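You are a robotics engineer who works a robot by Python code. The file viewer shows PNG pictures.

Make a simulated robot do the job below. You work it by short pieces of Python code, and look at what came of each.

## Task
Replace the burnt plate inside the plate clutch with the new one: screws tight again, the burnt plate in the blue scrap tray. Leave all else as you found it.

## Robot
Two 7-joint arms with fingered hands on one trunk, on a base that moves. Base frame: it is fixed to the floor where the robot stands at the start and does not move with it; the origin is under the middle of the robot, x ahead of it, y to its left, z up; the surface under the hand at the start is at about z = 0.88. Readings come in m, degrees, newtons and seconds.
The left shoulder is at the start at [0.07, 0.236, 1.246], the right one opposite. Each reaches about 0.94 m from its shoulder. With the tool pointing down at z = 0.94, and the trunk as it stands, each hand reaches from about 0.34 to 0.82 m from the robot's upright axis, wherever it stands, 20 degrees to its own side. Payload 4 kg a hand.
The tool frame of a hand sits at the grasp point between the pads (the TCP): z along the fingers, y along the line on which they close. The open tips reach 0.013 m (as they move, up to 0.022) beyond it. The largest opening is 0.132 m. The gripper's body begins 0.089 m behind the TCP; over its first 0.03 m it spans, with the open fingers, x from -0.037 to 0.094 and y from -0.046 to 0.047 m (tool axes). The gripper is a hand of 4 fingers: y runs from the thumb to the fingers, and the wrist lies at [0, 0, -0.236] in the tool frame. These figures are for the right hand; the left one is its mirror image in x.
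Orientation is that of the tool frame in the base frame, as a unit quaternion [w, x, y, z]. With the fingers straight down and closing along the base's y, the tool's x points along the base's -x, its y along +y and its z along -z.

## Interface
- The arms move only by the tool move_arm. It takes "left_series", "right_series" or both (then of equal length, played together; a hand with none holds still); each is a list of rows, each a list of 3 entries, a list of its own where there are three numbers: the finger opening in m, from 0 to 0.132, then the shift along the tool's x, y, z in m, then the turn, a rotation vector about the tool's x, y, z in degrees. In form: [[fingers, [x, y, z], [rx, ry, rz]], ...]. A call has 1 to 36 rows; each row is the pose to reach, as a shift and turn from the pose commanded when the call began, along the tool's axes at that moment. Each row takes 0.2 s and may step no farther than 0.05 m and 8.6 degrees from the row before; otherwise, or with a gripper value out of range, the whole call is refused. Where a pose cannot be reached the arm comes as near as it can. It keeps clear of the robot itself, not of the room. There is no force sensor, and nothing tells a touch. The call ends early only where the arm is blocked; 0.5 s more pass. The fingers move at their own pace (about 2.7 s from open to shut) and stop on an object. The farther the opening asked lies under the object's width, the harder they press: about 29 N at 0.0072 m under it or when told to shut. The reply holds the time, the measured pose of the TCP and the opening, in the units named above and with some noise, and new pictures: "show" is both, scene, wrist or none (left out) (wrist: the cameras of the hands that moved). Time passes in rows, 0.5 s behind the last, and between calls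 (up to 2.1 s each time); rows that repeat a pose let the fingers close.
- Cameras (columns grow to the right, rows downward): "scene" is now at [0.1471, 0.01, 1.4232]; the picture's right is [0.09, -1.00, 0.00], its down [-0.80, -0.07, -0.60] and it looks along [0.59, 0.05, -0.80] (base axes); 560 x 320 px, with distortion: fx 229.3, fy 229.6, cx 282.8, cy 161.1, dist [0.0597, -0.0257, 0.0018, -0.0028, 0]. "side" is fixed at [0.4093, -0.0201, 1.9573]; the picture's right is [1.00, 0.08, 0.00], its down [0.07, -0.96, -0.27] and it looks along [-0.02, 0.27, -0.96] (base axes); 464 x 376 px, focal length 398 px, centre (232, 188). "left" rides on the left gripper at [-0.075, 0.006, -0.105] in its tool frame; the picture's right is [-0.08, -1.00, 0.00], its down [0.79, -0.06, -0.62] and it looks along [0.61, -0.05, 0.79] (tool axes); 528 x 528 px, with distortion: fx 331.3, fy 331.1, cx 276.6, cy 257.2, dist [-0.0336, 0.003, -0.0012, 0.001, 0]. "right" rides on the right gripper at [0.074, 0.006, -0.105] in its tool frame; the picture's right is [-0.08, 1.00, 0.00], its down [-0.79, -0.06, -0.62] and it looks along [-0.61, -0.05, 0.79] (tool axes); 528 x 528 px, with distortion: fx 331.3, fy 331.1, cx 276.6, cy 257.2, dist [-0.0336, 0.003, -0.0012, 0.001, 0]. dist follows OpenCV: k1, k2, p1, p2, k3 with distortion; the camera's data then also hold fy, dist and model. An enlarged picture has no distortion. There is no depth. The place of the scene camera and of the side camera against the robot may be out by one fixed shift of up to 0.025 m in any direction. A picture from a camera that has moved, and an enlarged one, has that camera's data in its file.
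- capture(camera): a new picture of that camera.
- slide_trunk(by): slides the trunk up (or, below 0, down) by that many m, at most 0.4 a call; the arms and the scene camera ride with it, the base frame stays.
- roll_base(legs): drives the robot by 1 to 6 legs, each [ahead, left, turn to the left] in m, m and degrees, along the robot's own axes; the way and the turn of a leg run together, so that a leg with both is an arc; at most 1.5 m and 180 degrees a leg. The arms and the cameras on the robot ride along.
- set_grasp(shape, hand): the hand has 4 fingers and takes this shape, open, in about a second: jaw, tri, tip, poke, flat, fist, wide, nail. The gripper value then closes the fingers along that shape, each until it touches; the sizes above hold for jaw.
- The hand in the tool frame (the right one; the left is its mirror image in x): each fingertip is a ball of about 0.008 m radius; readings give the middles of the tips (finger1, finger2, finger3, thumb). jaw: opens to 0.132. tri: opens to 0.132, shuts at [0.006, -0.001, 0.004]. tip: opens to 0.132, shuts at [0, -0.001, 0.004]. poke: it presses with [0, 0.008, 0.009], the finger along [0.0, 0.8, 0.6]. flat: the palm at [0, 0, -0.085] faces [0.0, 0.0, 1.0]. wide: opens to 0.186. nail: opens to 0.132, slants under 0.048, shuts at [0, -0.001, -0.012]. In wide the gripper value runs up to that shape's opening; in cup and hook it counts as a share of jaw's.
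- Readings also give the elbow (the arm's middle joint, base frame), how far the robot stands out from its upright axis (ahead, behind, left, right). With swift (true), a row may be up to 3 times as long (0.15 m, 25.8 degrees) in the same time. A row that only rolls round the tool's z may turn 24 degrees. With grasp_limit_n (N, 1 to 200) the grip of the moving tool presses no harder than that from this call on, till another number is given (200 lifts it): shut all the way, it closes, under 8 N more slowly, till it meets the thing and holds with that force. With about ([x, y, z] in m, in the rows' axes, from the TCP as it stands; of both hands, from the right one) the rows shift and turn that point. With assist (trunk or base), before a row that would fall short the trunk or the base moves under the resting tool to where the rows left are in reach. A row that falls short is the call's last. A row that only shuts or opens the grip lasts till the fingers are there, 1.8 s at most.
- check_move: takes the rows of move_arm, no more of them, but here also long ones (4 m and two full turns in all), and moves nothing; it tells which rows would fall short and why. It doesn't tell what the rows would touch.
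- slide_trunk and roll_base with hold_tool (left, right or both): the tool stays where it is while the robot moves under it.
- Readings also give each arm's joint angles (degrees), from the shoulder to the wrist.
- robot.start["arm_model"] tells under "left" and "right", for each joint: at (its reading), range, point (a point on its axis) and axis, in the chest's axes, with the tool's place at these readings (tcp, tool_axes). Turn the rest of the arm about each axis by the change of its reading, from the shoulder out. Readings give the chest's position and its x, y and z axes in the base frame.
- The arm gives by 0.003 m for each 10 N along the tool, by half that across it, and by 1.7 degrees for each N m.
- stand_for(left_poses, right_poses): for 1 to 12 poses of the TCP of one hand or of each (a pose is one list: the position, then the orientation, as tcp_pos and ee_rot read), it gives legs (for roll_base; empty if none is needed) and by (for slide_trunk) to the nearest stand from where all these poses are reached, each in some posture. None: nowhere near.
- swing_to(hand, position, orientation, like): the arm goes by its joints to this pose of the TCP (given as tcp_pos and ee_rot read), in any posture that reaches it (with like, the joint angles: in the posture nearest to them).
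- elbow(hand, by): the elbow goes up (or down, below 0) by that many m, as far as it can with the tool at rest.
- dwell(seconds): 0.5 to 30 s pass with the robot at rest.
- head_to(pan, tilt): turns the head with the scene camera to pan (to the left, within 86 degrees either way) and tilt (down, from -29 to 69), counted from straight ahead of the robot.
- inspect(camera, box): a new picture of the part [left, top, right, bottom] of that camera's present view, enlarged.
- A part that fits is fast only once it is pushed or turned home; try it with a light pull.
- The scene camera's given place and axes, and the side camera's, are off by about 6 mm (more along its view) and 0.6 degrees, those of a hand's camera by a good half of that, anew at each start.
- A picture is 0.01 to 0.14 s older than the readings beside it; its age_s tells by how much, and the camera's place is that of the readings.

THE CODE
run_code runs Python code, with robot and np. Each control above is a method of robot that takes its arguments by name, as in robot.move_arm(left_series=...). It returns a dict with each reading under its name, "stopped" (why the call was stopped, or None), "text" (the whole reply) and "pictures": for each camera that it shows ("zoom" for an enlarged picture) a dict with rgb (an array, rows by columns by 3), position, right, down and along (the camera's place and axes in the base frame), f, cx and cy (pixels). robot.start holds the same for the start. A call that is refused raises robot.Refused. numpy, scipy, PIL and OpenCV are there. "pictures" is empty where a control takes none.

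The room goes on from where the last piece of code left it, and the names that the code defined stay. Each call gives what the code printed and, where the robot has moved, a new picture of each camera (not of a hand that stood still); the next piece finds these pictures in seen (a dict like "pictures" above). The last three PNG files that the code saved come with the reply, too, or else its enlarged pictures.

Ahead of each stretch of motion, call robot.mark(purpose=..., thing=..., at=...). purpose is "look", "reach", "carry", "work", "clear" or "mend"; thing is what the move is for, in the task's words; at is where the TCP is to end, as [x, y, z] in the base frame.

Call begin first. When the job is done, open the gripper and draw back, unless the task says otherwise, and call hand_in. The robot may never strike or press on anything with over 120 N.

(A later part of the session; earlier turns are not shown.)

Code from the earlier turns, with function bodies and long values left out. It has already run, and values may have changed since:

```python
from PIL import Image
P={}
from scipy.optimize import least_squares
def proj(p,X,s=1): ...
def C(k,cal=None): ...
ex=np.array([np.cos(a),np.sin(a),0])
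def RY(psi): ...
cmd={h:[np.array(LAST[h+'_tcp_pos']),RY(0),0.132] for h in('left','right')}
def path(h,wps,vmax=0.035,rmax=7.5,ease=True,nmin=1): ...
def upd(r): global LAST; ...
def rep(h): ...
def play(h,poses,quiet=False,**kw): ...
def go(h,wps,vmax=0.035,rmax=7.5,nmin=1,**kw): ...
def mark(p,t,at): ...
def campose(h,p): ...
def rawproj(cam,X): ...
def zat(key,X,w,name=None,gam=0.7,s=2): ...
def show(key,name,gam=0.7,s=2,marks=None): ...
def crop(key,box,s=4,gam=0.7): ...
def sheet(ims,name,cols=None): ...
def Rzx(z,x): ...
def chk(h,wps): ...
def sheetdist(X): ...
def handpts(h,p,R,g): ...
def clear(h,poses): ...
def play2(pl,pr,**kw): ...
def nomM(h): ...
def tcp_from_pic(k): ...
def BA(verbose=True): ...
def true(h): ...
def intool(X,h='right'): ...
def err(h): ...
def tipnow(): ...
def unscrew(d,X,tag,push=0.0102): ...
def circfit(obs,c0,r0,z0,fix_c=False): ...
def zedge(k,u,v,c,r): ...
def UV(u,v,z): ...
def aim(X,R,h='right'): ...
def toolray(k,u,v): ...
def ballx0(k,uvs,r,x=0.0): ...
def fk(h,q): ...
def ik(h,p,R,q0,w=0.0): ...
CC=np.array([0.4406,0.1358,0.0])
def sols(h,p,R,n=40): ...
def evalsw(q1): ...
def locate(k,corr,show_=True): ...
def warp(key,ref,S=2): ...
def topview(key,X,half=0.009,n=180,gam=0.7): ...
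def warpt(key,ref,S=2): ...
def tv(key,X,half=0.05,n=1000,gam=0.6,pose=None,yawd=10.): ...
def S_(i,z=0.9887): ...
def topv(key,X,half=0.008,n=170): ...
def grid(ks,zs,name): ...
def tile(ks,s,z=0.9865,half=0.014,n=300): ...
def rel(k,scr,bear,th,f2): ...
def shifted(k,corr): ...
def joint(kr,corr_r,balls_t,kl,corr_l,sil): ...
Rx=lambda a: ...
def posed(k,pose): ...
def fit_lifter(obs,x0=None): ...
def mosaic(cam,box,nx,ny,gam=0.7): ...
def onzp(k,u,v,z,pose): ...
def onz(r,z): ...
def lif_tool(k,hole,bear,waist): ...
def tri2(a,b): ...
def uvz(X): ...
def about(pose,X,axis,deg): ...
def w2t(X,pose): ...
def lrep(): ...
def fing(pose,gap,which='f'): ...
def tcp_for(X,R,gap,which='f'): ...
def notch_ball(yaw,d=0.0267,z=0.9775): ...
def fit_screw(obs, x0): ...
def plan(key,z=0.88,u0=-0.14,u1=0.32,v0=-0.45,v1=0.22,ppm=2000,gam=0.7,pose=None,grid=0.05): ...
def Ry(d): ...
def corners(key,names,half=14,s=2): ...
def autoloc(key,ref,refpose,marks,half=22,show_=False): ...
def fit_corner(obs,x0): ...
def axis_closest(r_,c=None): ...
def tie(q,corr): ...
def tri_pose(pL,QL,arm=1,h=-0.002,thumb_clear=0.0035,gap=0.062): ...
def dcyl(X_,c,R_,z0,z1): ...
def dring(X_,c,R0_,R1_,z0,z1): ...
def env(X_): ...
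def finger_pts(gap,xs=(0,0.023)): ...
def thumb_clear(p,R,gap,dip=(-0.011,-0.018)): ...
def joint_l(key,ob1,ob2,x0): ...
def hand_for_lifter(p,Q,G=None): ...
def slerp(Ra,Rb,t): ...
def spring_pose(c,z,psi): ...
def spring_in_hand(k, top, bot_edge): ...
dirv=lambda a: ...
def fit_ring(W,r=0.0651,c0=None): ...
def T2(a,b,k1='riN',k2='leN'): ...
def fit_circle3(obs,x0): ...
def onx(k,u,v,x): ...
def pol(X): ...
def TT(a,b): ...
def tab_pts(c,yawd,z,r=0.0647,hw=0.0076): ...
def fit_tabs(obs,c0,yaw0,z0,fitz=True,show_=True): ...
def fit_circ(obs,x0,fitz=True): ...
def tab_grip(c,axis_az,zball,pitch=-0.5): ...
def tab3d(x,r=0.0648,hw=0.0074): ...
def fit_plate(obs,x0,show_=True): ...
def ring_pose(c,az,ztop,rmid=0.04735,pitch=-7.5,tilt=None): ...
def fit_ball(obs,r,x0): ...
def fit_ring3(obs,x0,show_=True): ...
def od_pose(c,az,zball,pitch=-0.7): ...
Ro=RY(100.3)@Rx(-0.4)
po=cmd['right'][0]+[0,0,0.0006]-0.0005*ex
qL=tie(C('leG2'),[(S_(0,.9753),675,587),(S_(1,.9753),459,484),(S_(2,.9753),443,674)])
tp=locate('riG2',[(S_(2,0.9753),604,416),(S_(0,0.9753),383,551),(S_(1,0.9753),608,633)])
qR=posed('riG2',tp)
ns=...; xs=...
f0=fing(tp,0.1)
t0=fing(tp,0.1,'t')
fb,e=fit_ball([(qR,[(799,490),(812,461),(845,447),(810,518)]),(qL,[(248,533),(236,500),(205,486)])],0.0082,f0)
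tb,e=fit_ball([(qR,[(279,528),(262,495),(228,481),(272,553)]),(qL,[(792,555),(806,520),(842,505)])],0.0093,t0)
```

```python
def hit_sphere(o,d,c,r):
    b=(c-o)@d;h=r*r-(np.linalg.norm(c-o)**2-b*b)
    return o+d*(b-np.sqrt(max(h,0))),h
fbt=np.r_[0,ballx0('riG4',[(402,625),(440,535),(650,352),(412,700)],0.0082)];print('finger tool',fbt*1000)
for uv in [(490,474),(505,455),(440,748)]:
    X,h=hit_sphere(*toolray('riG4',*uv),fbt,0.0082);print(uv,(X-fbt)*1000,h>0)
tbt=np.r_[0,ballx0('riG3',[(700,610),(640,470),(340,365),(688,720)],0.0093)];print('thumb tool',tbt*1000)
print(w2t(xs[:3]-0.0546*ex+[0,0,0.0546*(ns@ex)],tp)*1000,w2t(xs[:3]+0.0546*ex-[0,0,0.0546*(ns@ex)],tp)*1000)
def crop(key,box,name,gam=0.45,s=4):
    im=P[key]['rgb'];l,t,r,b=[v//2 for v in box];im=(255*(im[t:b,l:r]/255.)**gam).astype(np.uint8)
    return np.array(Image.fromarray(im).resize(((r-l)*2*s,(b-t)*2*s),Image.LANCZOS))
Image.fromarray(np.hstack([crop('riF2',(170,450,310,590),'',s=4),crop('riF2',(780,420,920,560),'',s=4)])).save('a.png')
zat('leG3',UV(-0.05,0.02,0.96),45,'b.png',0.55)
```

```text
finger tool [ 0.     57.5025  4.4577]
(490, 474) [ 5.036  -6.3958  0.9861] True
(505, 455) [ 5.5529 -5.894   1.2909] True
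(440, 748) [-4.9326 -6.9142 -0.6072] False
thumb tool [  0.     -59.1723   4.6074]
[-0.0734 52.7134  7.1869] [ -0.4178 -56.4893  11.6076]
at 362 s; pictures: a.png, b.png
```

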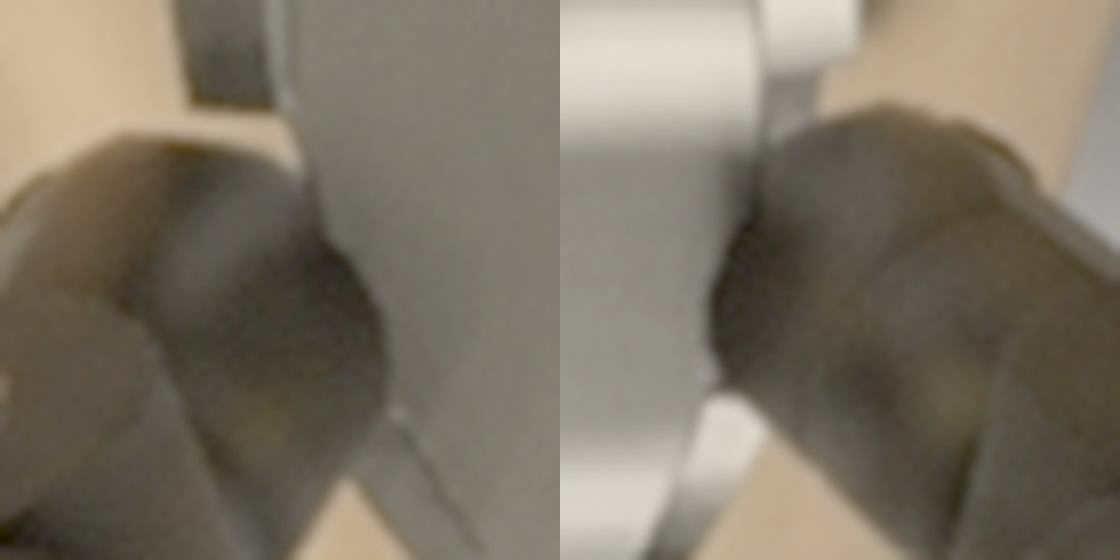

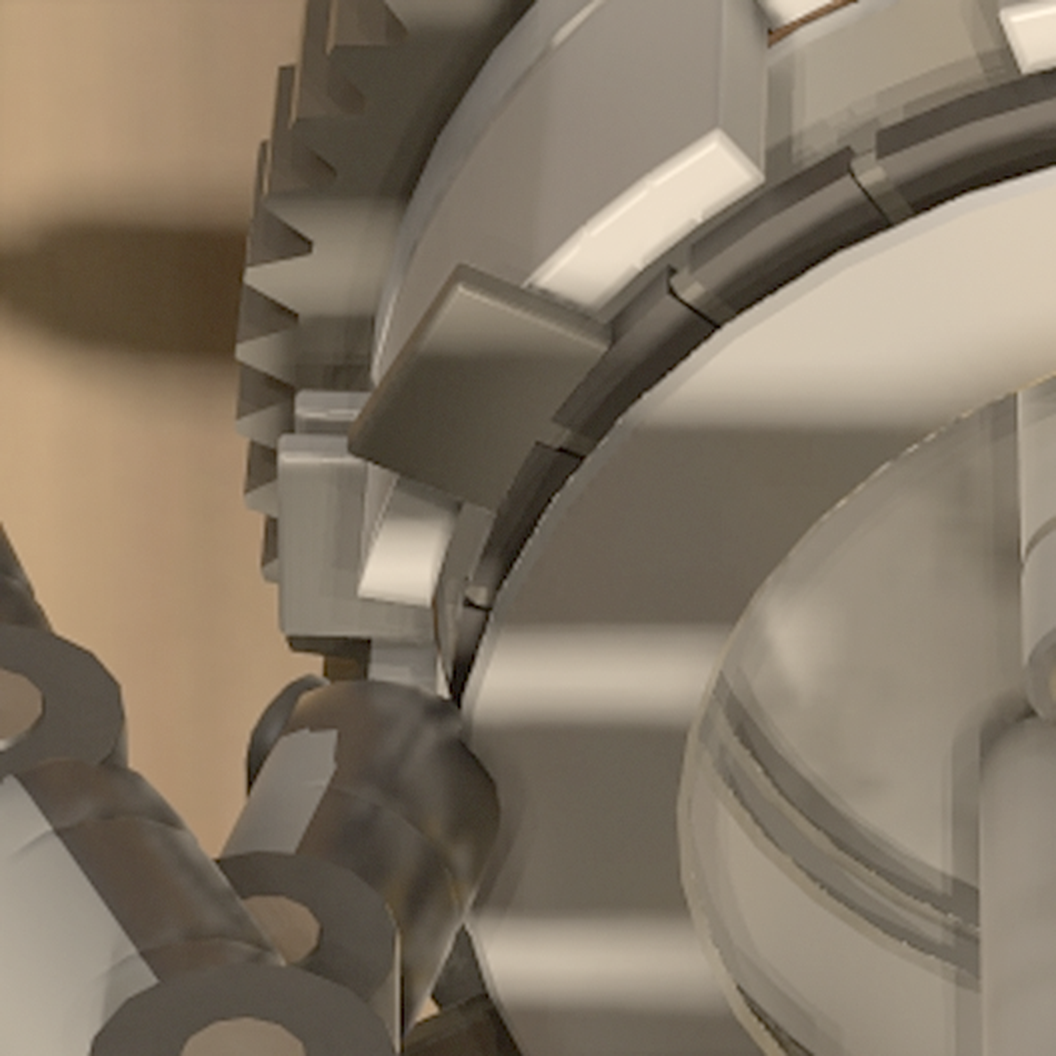

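```python
r=robot.dwell(seconds=1.0);upd(r);rep('right')
zat('leG4',UV(-0.05,0.02,0.96),45,'b.png',0.55)
zat('riG5',UV(-0.055,0,0.962),90,'a.png',0.45)
```

```text
right t 362.8 pos [0.4388 0.1375 0.9701] yaw 100.3 err mm [-2.3686  0.5666 -0.1058] rot err [ 0.22 -0.22  0.  ] gap 0.1025 stopped None
   tips [[0.0227, 0.1019, -0.0119], [-0.0002, 0.0584, 0.0046], [-0.0226, 0.0999, -0.0098], [0.0003, -0.0624, 0.0042]] j [114.3, 10.8, -111.9, 106.7, -66.8, 18.0, 12.8] chest [0.0029, 0.003, 1.2452]
at 363 s; pictures: scene, side, b.png, a.png
```

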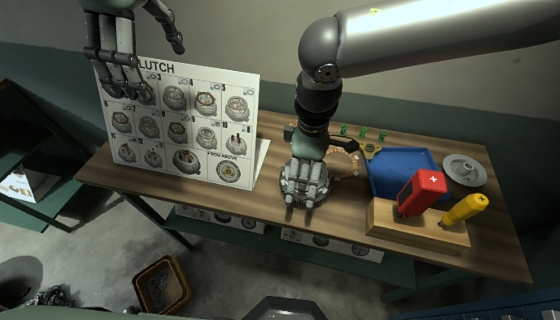

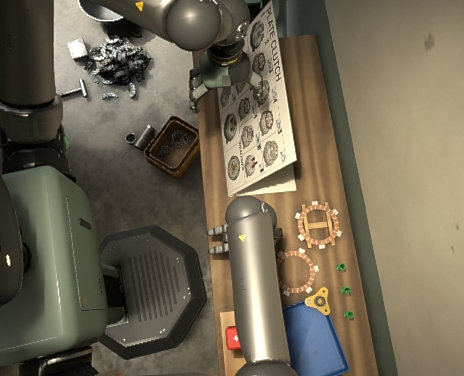

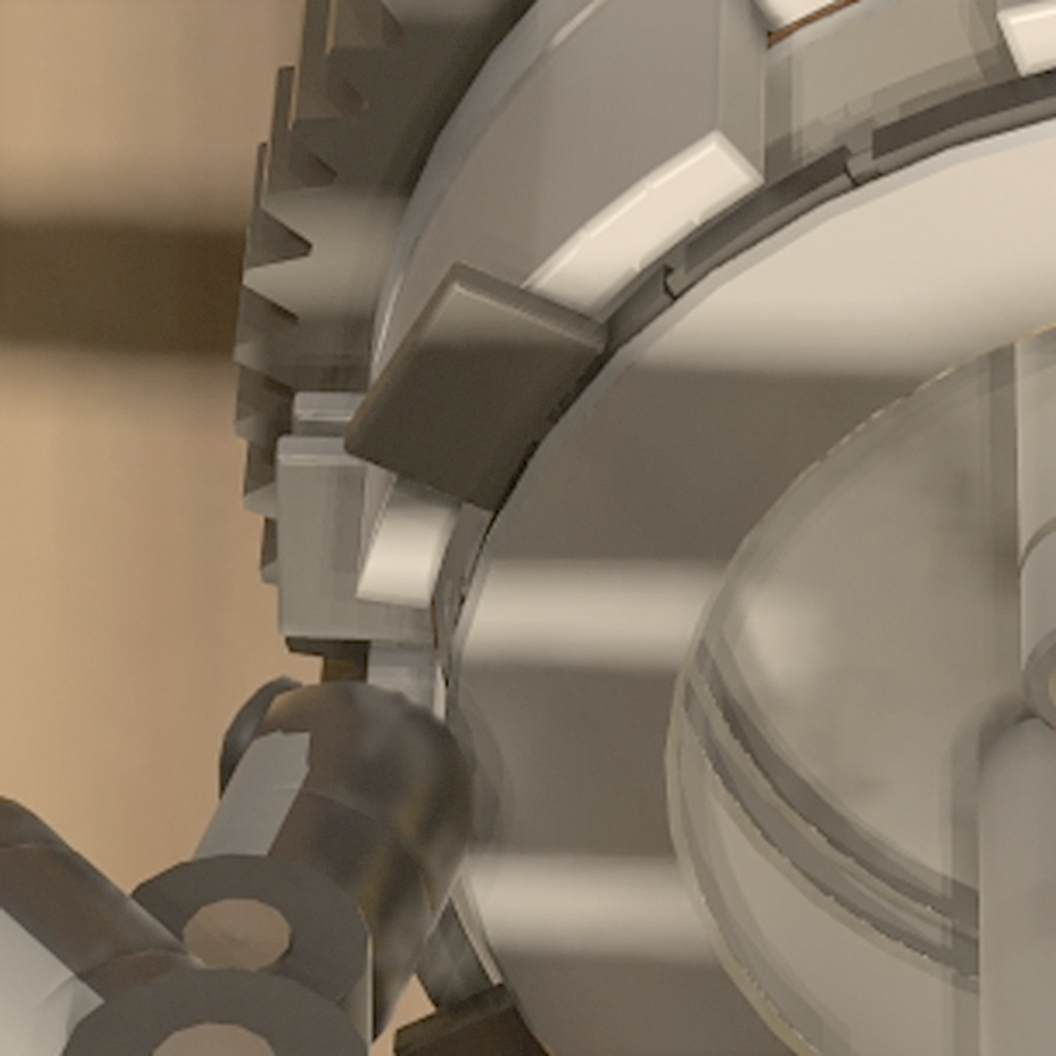

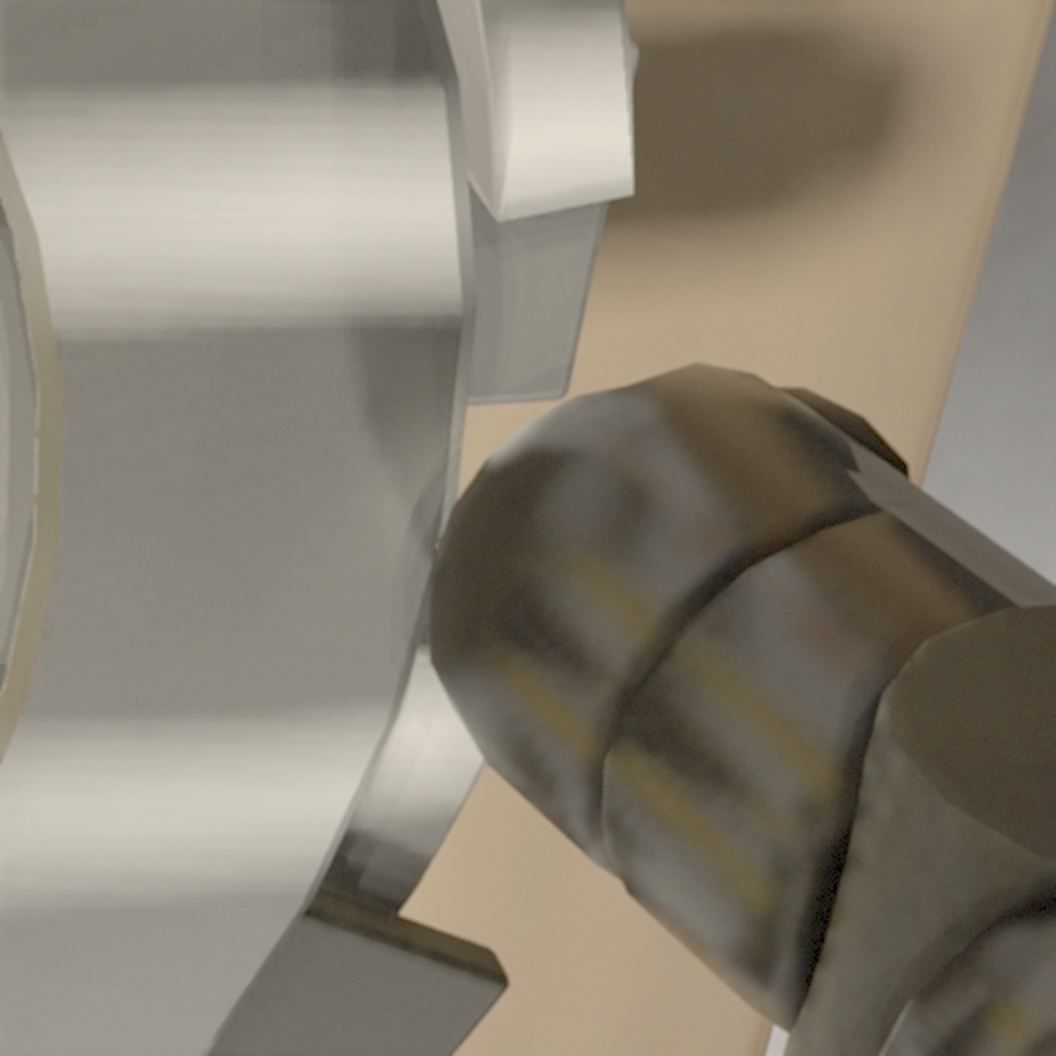

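```python
mark('mend','steel ring',po)
po=po-[0,0,0.0003]
play('right',[(po+[0,0,0.007],Ro,0.116),(po+[0,0,0.004],Ro,0.116),(po+[0,0,0.001],Ro,0.116),(po,Ro,0.116),(po,Ro,0.108),(po,Ro,0.098),(po,Ro,0.095),(po,Ro,0.095),(po,Ro,0.095)],grasp_limit_n=5)
zat('riH2',UV(0,0,0.96),480,'a.png')
zat('riH3',UV(0.058,0,0.958),90,'b.png',0.45);zat('riH4',UV(-0.058,0,0.958),90,'c.png',0.45)
zat('leH2',UV(-0.0,0,0.96),130)
```

```text
right t 366.4 pos [0.4403 0.1376 0.9625] yaw 100.2 err mm [-0.8686  0.6666 -0.4058] rot err [ 0.22 -0.22 -0.07] gap 0.1058 stopped None
   tips [[0.023, 0.0879, -0.0012], [0.0, 0.059, 0.0056], [-0.0224, 0.0831, 0.0015], [0.0003, -0.0624, 0.0042]] j [113.4, 10.6, -112.3, 106.4, -66.4, 17.2, 12.7] chest [0.0029, 0.003, 1.2452]
at 366 s; pictures: scene, right, side, a.png, b.png, c.png
```

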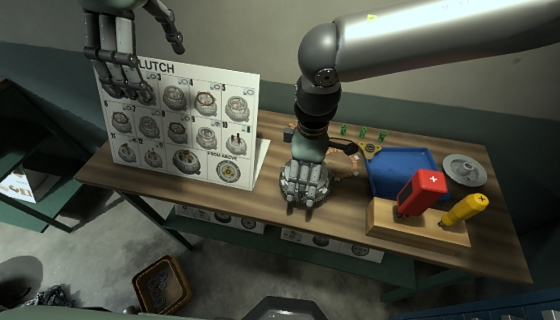

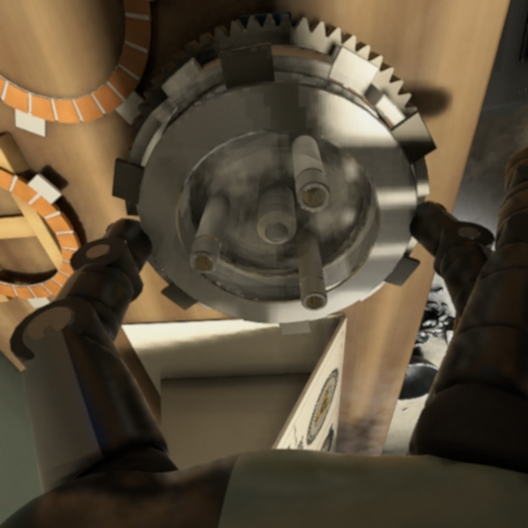

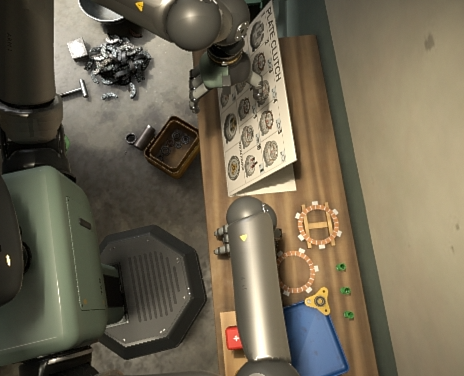

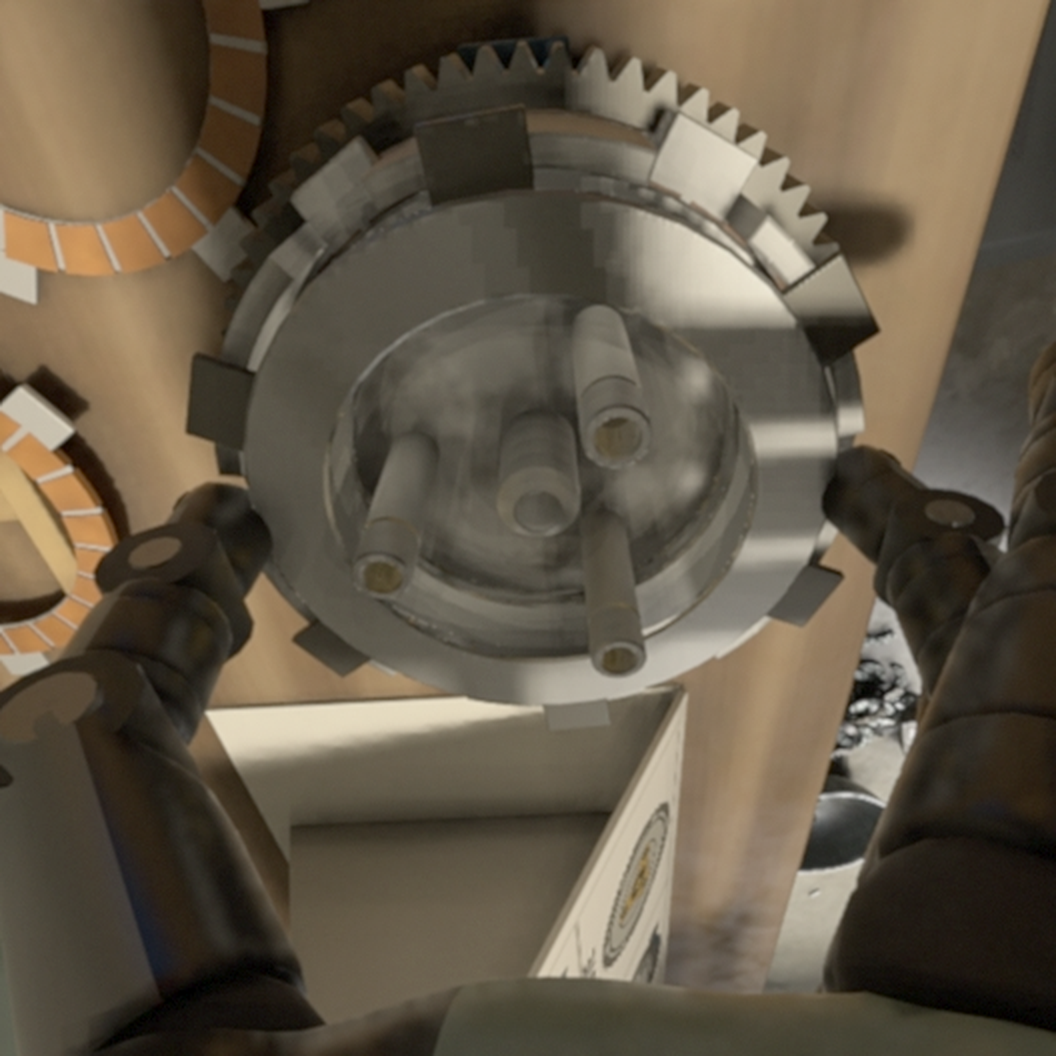

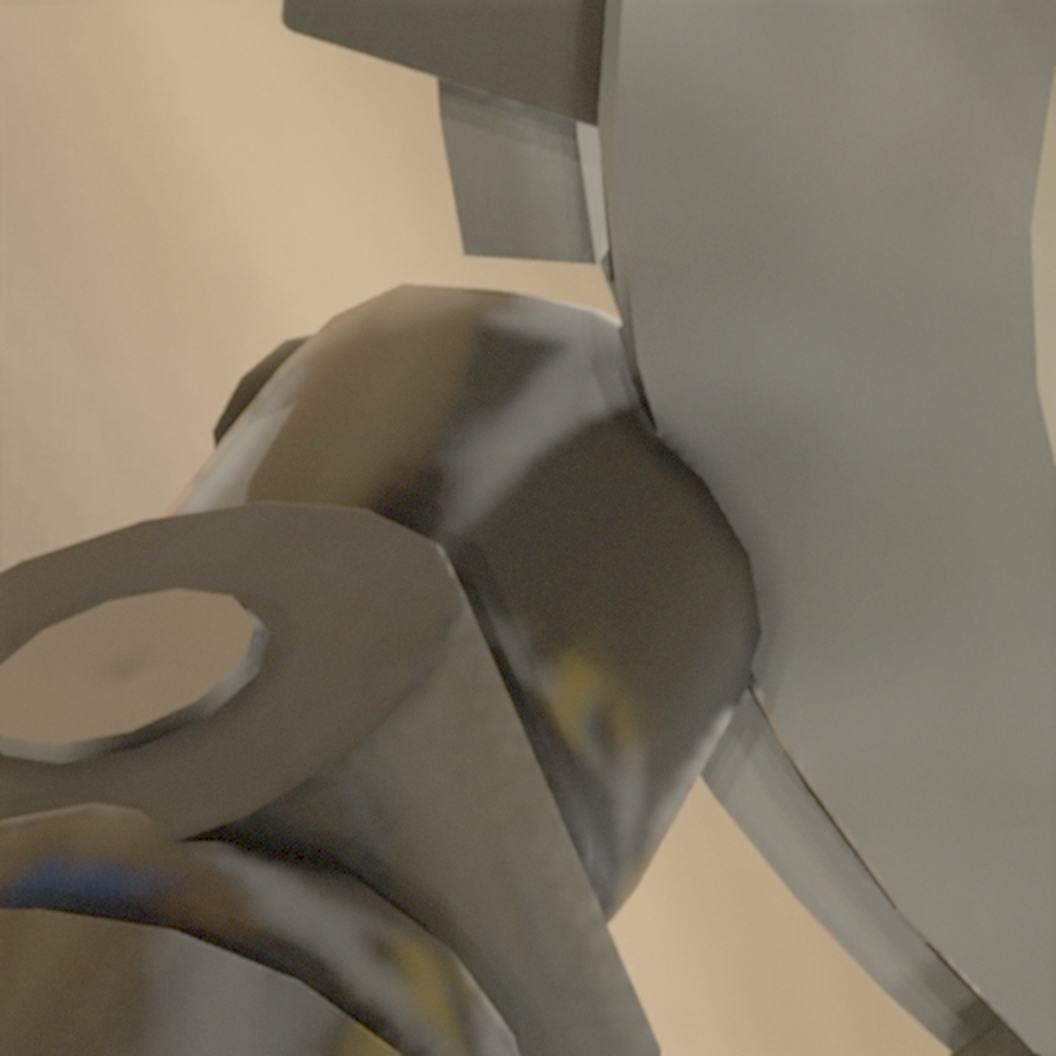

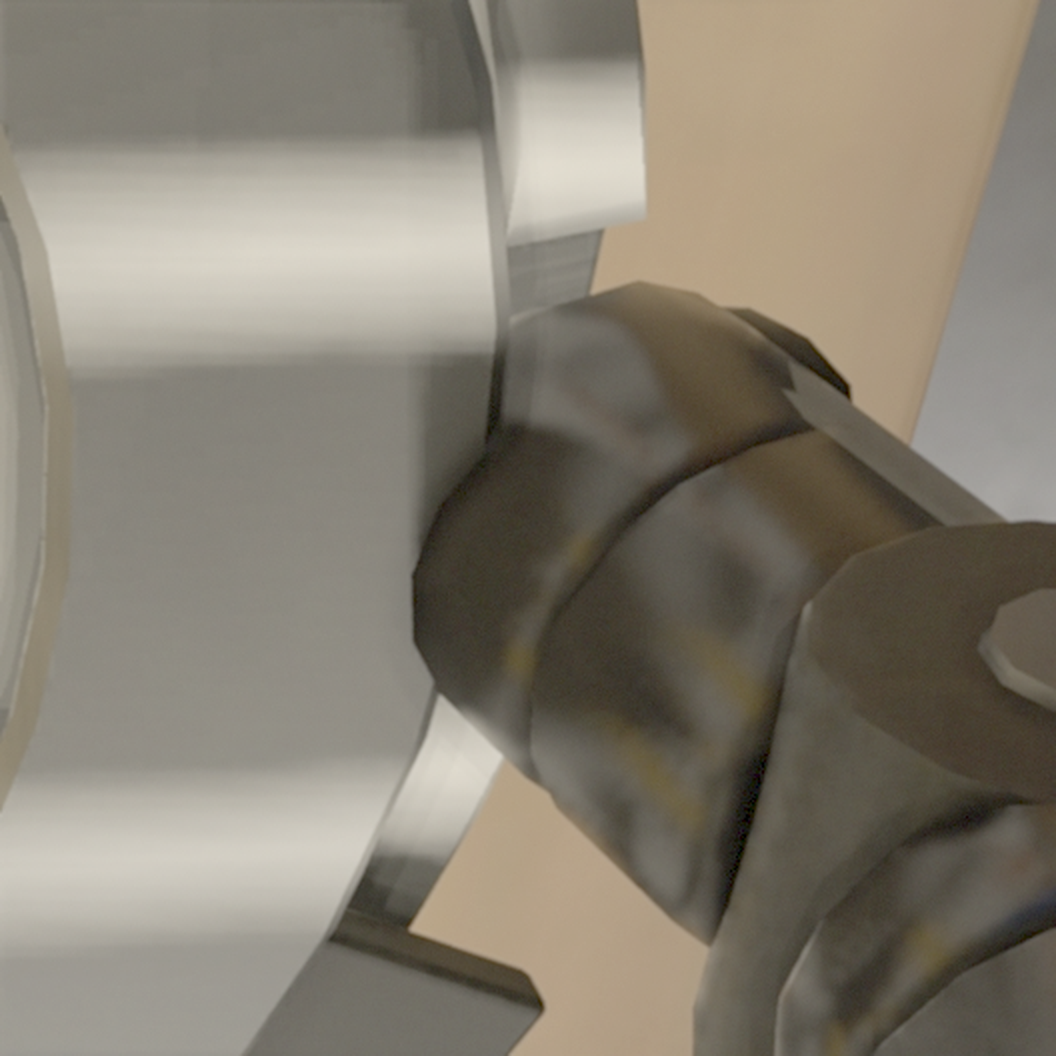

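```python
def ball_vs_plane(k,sil,cut,r,y0):
    S=[toolray(k,*p) for p in sil];Cc=[toolray(k,*p) for p in cut]
    def f(x):
        c=np.array([0,x[0],x[1]]);res=[(np.linalg.norm(np.cross(d,c-o))-r)*1000 for o,d in S]
        for o,d in Cc:
            X=o+d*(x[2]-o[2])/d[2];res.append((np.linalg.norm(X-c)-r)*1000)
        return res
    s=least_squares(f,[y0,0.005,0.004],x_scale=0.001);print('ball y,z',np.round(s.x[:2]*1000,1),'ring top z',round(s.x[2]*1000,1),'centre below top by',round((s.x[1]-s.x[2])*1000,1),np.round(s.fun,2));return s.x
ball_vs_plane('riH3',[(405,285),(520,293),(620,322),(322,330),(745,690)],[(657,432),(705,480),(750,555),(760,630)],0.0093,-0.061)
ball_vs_plane('riH4',[(640,281),(510,322),(700,298),(438,692)],[(486,455),(440,505),(414,575),(414,640)],0.0082,0.059)
tp=locate('riH2',[(S_(2,0.9753),620,436),(S_(0,0.9753),384,576),(S_(1,0.9753),619,657)])
print('steel top in tool',w2t(UV(0.055,0,0.9584),tp)*1000,w2t(UV(-0.055,0,0.9584),tp)*1000)
```

```text
ball y,z [-61.7   4. ] ring top z 3.1 centre below top by 0.9 [ 0.43 -0.14 -0.16  0.15  0.24 -0.04 -0.03  0.05  0.08]
ball y,z [58.9  4.7] ring top z 2.6 centre below top by 2.0 [ 0.18 -0.01 -0.24 -0.07 -0.07  0.09 -0.01 -0.02]
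locate: shift mm [ 1.7405  0.2783 -0.2753] yaw -0.06 res [-0.8  0.6 -0.1 -1.5  1.1  0.8]
steel top in tool [  0.2979 -55.8187   3.9734] [ 0.056  54.1805  4.3367]
at 366 s; pictures: none, as the robot has not moved
```

```python
play('right',[(po,Ro,0.095),(po,Ro,0.095),(po,Ro,0.095)],grasp_limit_n=10)
mark('carry','steel ring',np.r_[0.62,0.2,0.905])
play('right',[(po+[0,0,dz],Ro,0.095) for dz in (0.0015,0.0035,0.006)])
zat('riI2',UV(0,0,0.965),480)
zat('leI2',UV(-0.0,0,0.96),130,'a.png')
zat('riI3',UV(0.058,0,0.964),90,'b.png',0.45);zat('riI4',UV(-0.058,0,0.964),90,'c.png',0.45)
```

```text
right t 367.5 pos [0.4402 0.1376 0.9622] yaw 100.3 err mm [-0.9686  0.6666 -0.7058] rot err [ 0.22 -0.22  0.  ] gap 0.1093 stopped None
   tips [[0.022, 0.0816, 0.0032], [0.0, 0.059, 0.0056], [-0.023, 0.0784, 0.0028], [0.0003, -0.0624, 0.0042]] j [113.4, 10.6, -112.3, 106.4, -66.4, 17.2, 12.7] chest [0.003, 0.003, 1.2452]
right t 368.4 pos [0.4392 0.1373 0.9671] yaw 100.3 err mm [-1.9686  0.3666 -1.8058] rot err [ 0.22 -0.22  0.  ] gap 0.1093 stopped None
   tips [[0.0226, 0.0789, 0.004], [0.0, 0.059, 0.0056], [-0.023, 0.0784, 0.0028], [0.0003, -0.0624, 0.0042]] j [114.0, 10.7, -111.9, 106.4, -66.8, 17.8, 12.7] chest [0.0029, 0.0029, 1.2452]
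at 368 s; pictures: scene, right, side, a.png, b.png, c.png
```

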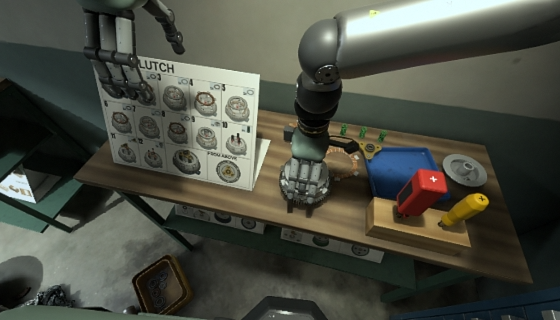

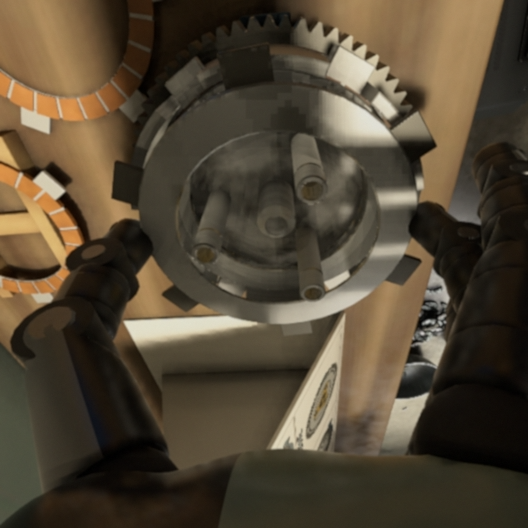

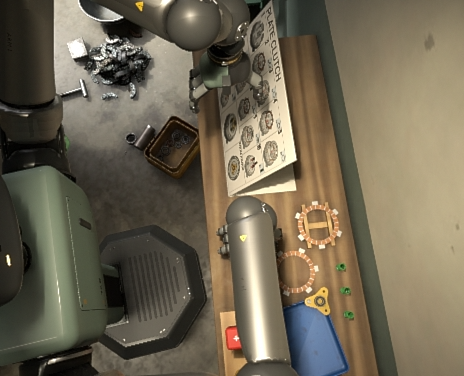

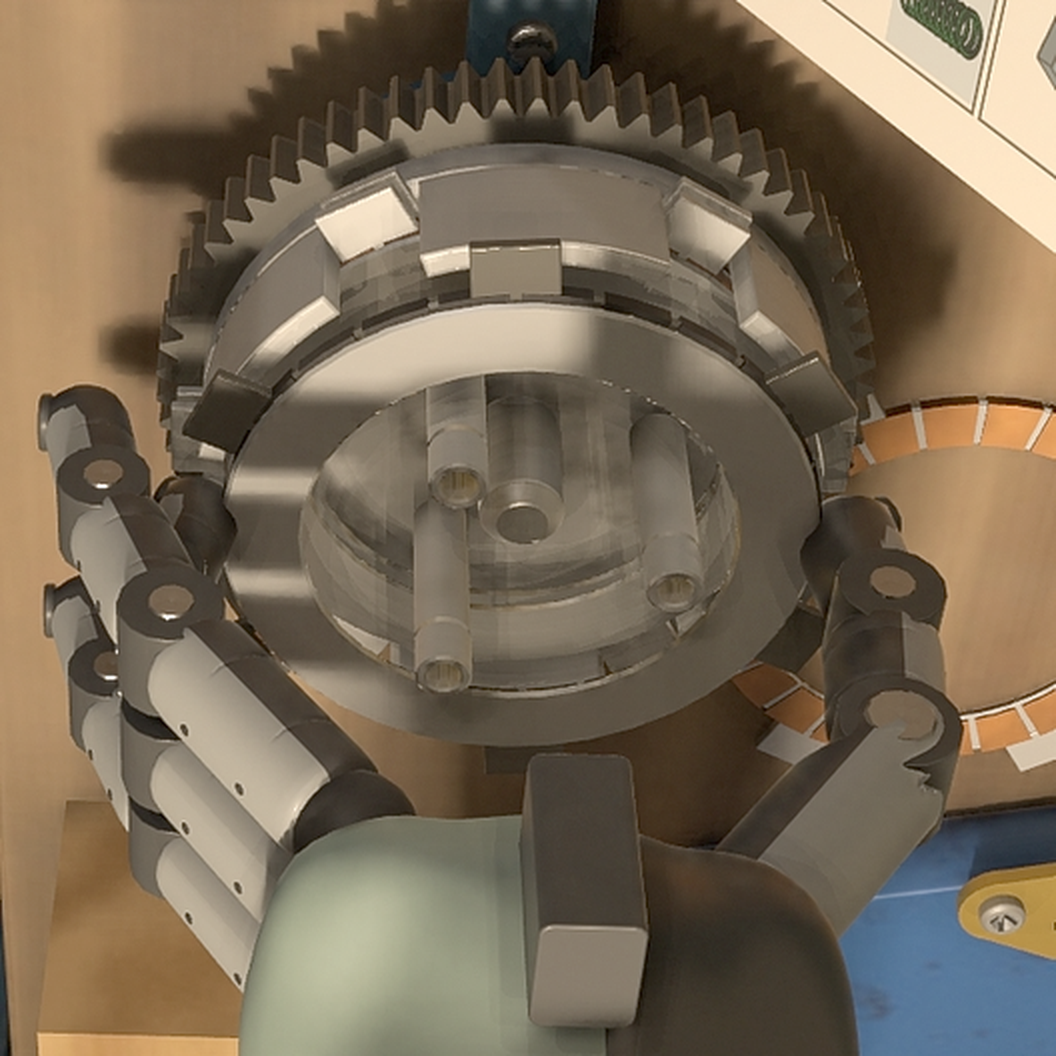

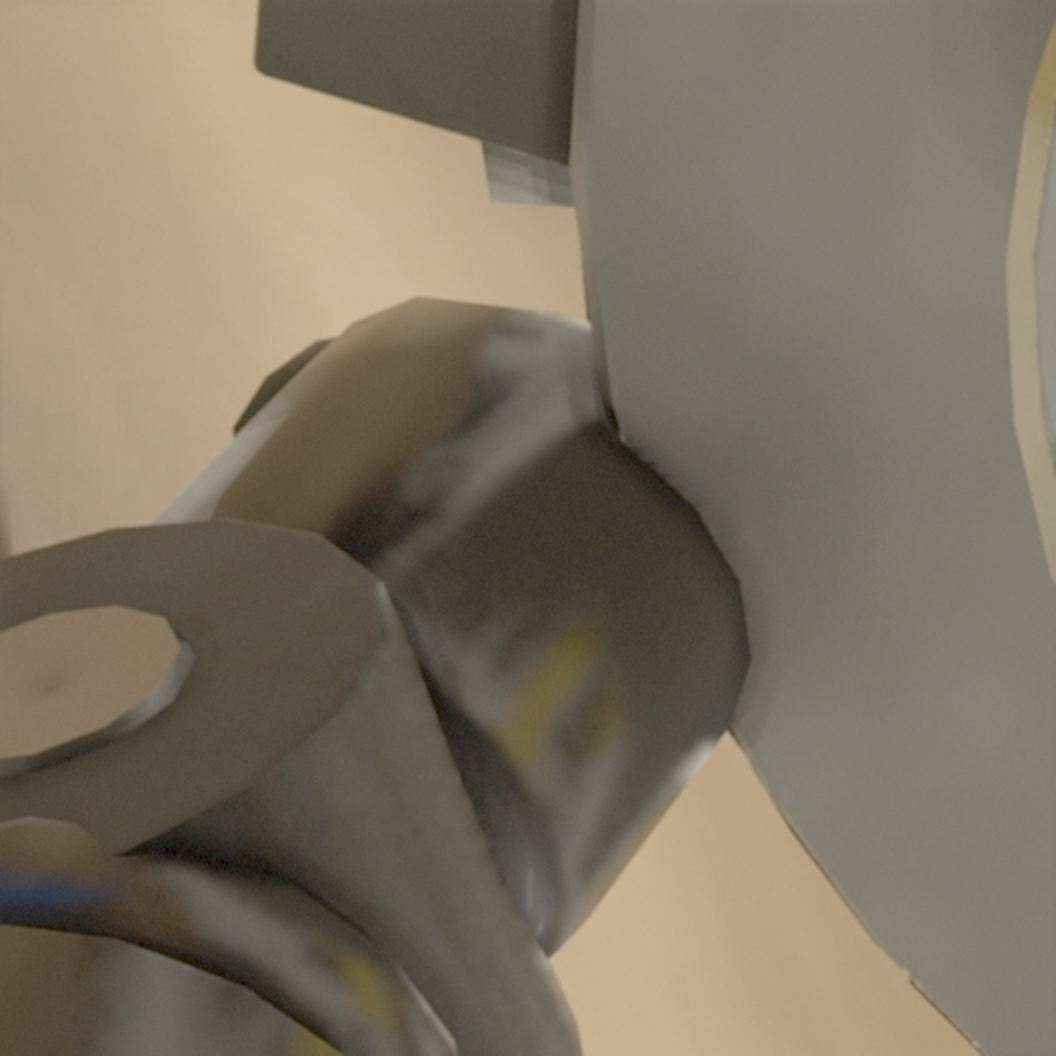

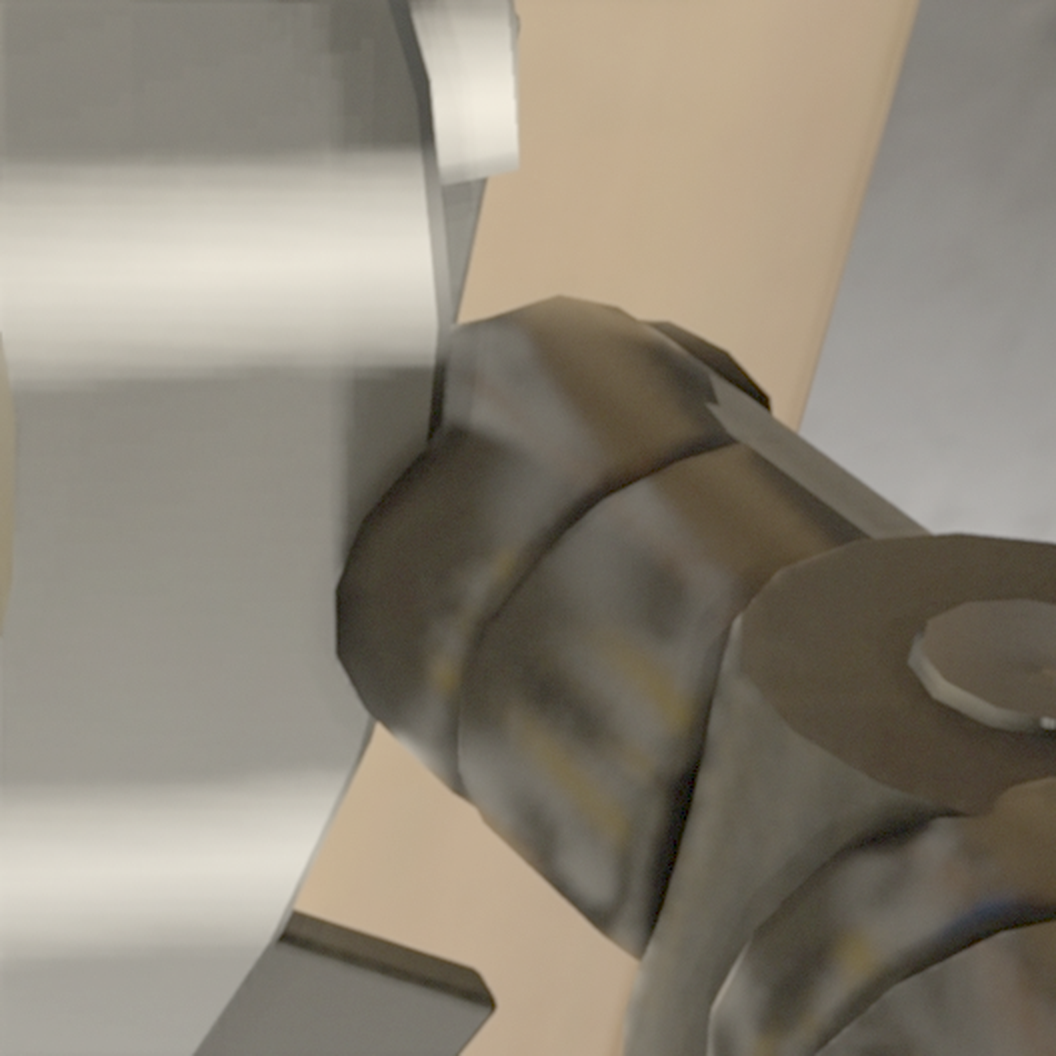

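```python
ball_vs_plane('riI3',[(415,297),(520,308),(588,322),(340,335),(725,735)],[(623,438),(692,503),(738,580),(750,655)],0.0093,-0.061)
ball_vs_plane('riI4',[(560,295),(455,324),(620,310),(372,720)],[(428,450),(365,515),(337,590),(338,655)],0.0082,0.059)
tp=locate('riI2',[(S_(2,0.9753),*proj(C('riI2'),S_(2,0.9753),2))],show_=False)
show('riI2','a.png')
```

```text
ball y,z [-60.7   3.8] ring top z 2.1 centre below top by 1.7 [ 0.44 -0.16 -0.13  0.13  0.31  0.06 -0.05 -0.04  0.03]
ball y,z [58.4  4.7] ring top z 2.5 centre below top by 2.1 [ 0.16 -0.02 -0.19 -0.   -0.03  0.09 -0.04 -0.06]
at 368 s; pictures: a.png
```

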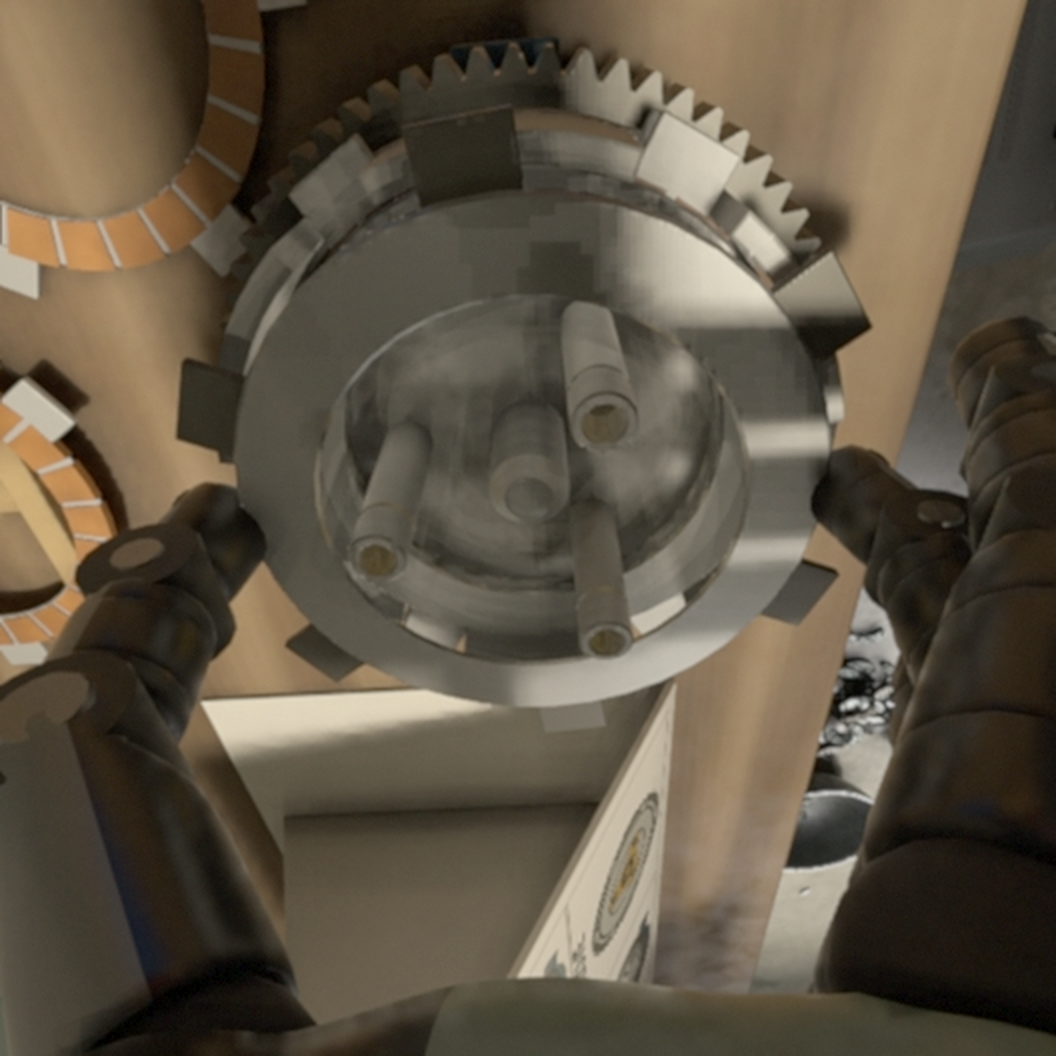

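```python
mark('mend','steel ring',po+[0,0,0.0012])
play('right',[(po+[0,0,0.003],Ro,0.095),(po+[0,0,0.0012],Ro,0.095)],quiet=True)
po2=po+[0,0,0.0012];Ro2=RY(100.3)@Rx(-0.55)
play('right',[(po2,Ro,0.115),(po2,Ro2,0.115),(po2,Ro2,0.115)],quiet=True)
play('right',[(po2,Ro2,0.108),(po2,Ro2,0.098),(po2,Ro2,0.095),(po2,Ro2,0.095)],grasp_limit_n=7.5)
zat('riJ3',UV(0.058,0,0.959),90,'b.png',0.45);zat('riJ4',UV(-0.058,0,0.959),90,'c.png',0.45)
zat('riJ2',UV(0,0,0.96),480,'a.png')
```

```text
right t 372.6 pos [0.439  0.1369 0.9634] yaw 100.2 err mm [-2.1686 -0.0334 -0.7058] rot err [-0.11 -0.07 -0.07] gap 0.106 stopped None
   tips [[0.0232, 0.0821, 0.0016], [0.0003, 0.0577, 0.0062], [-0.022, 0.0847, 0.0004], [-0.0003, -0.0613, 0.0041]] j [113.5, 10.6, -112.1, 106.2, -66.8, 17.8, 12.5] chest [0.0029, 0.003, 1.2452]
at 373 s; pictures: scene, right, side, b.png, c.png, a.png
```

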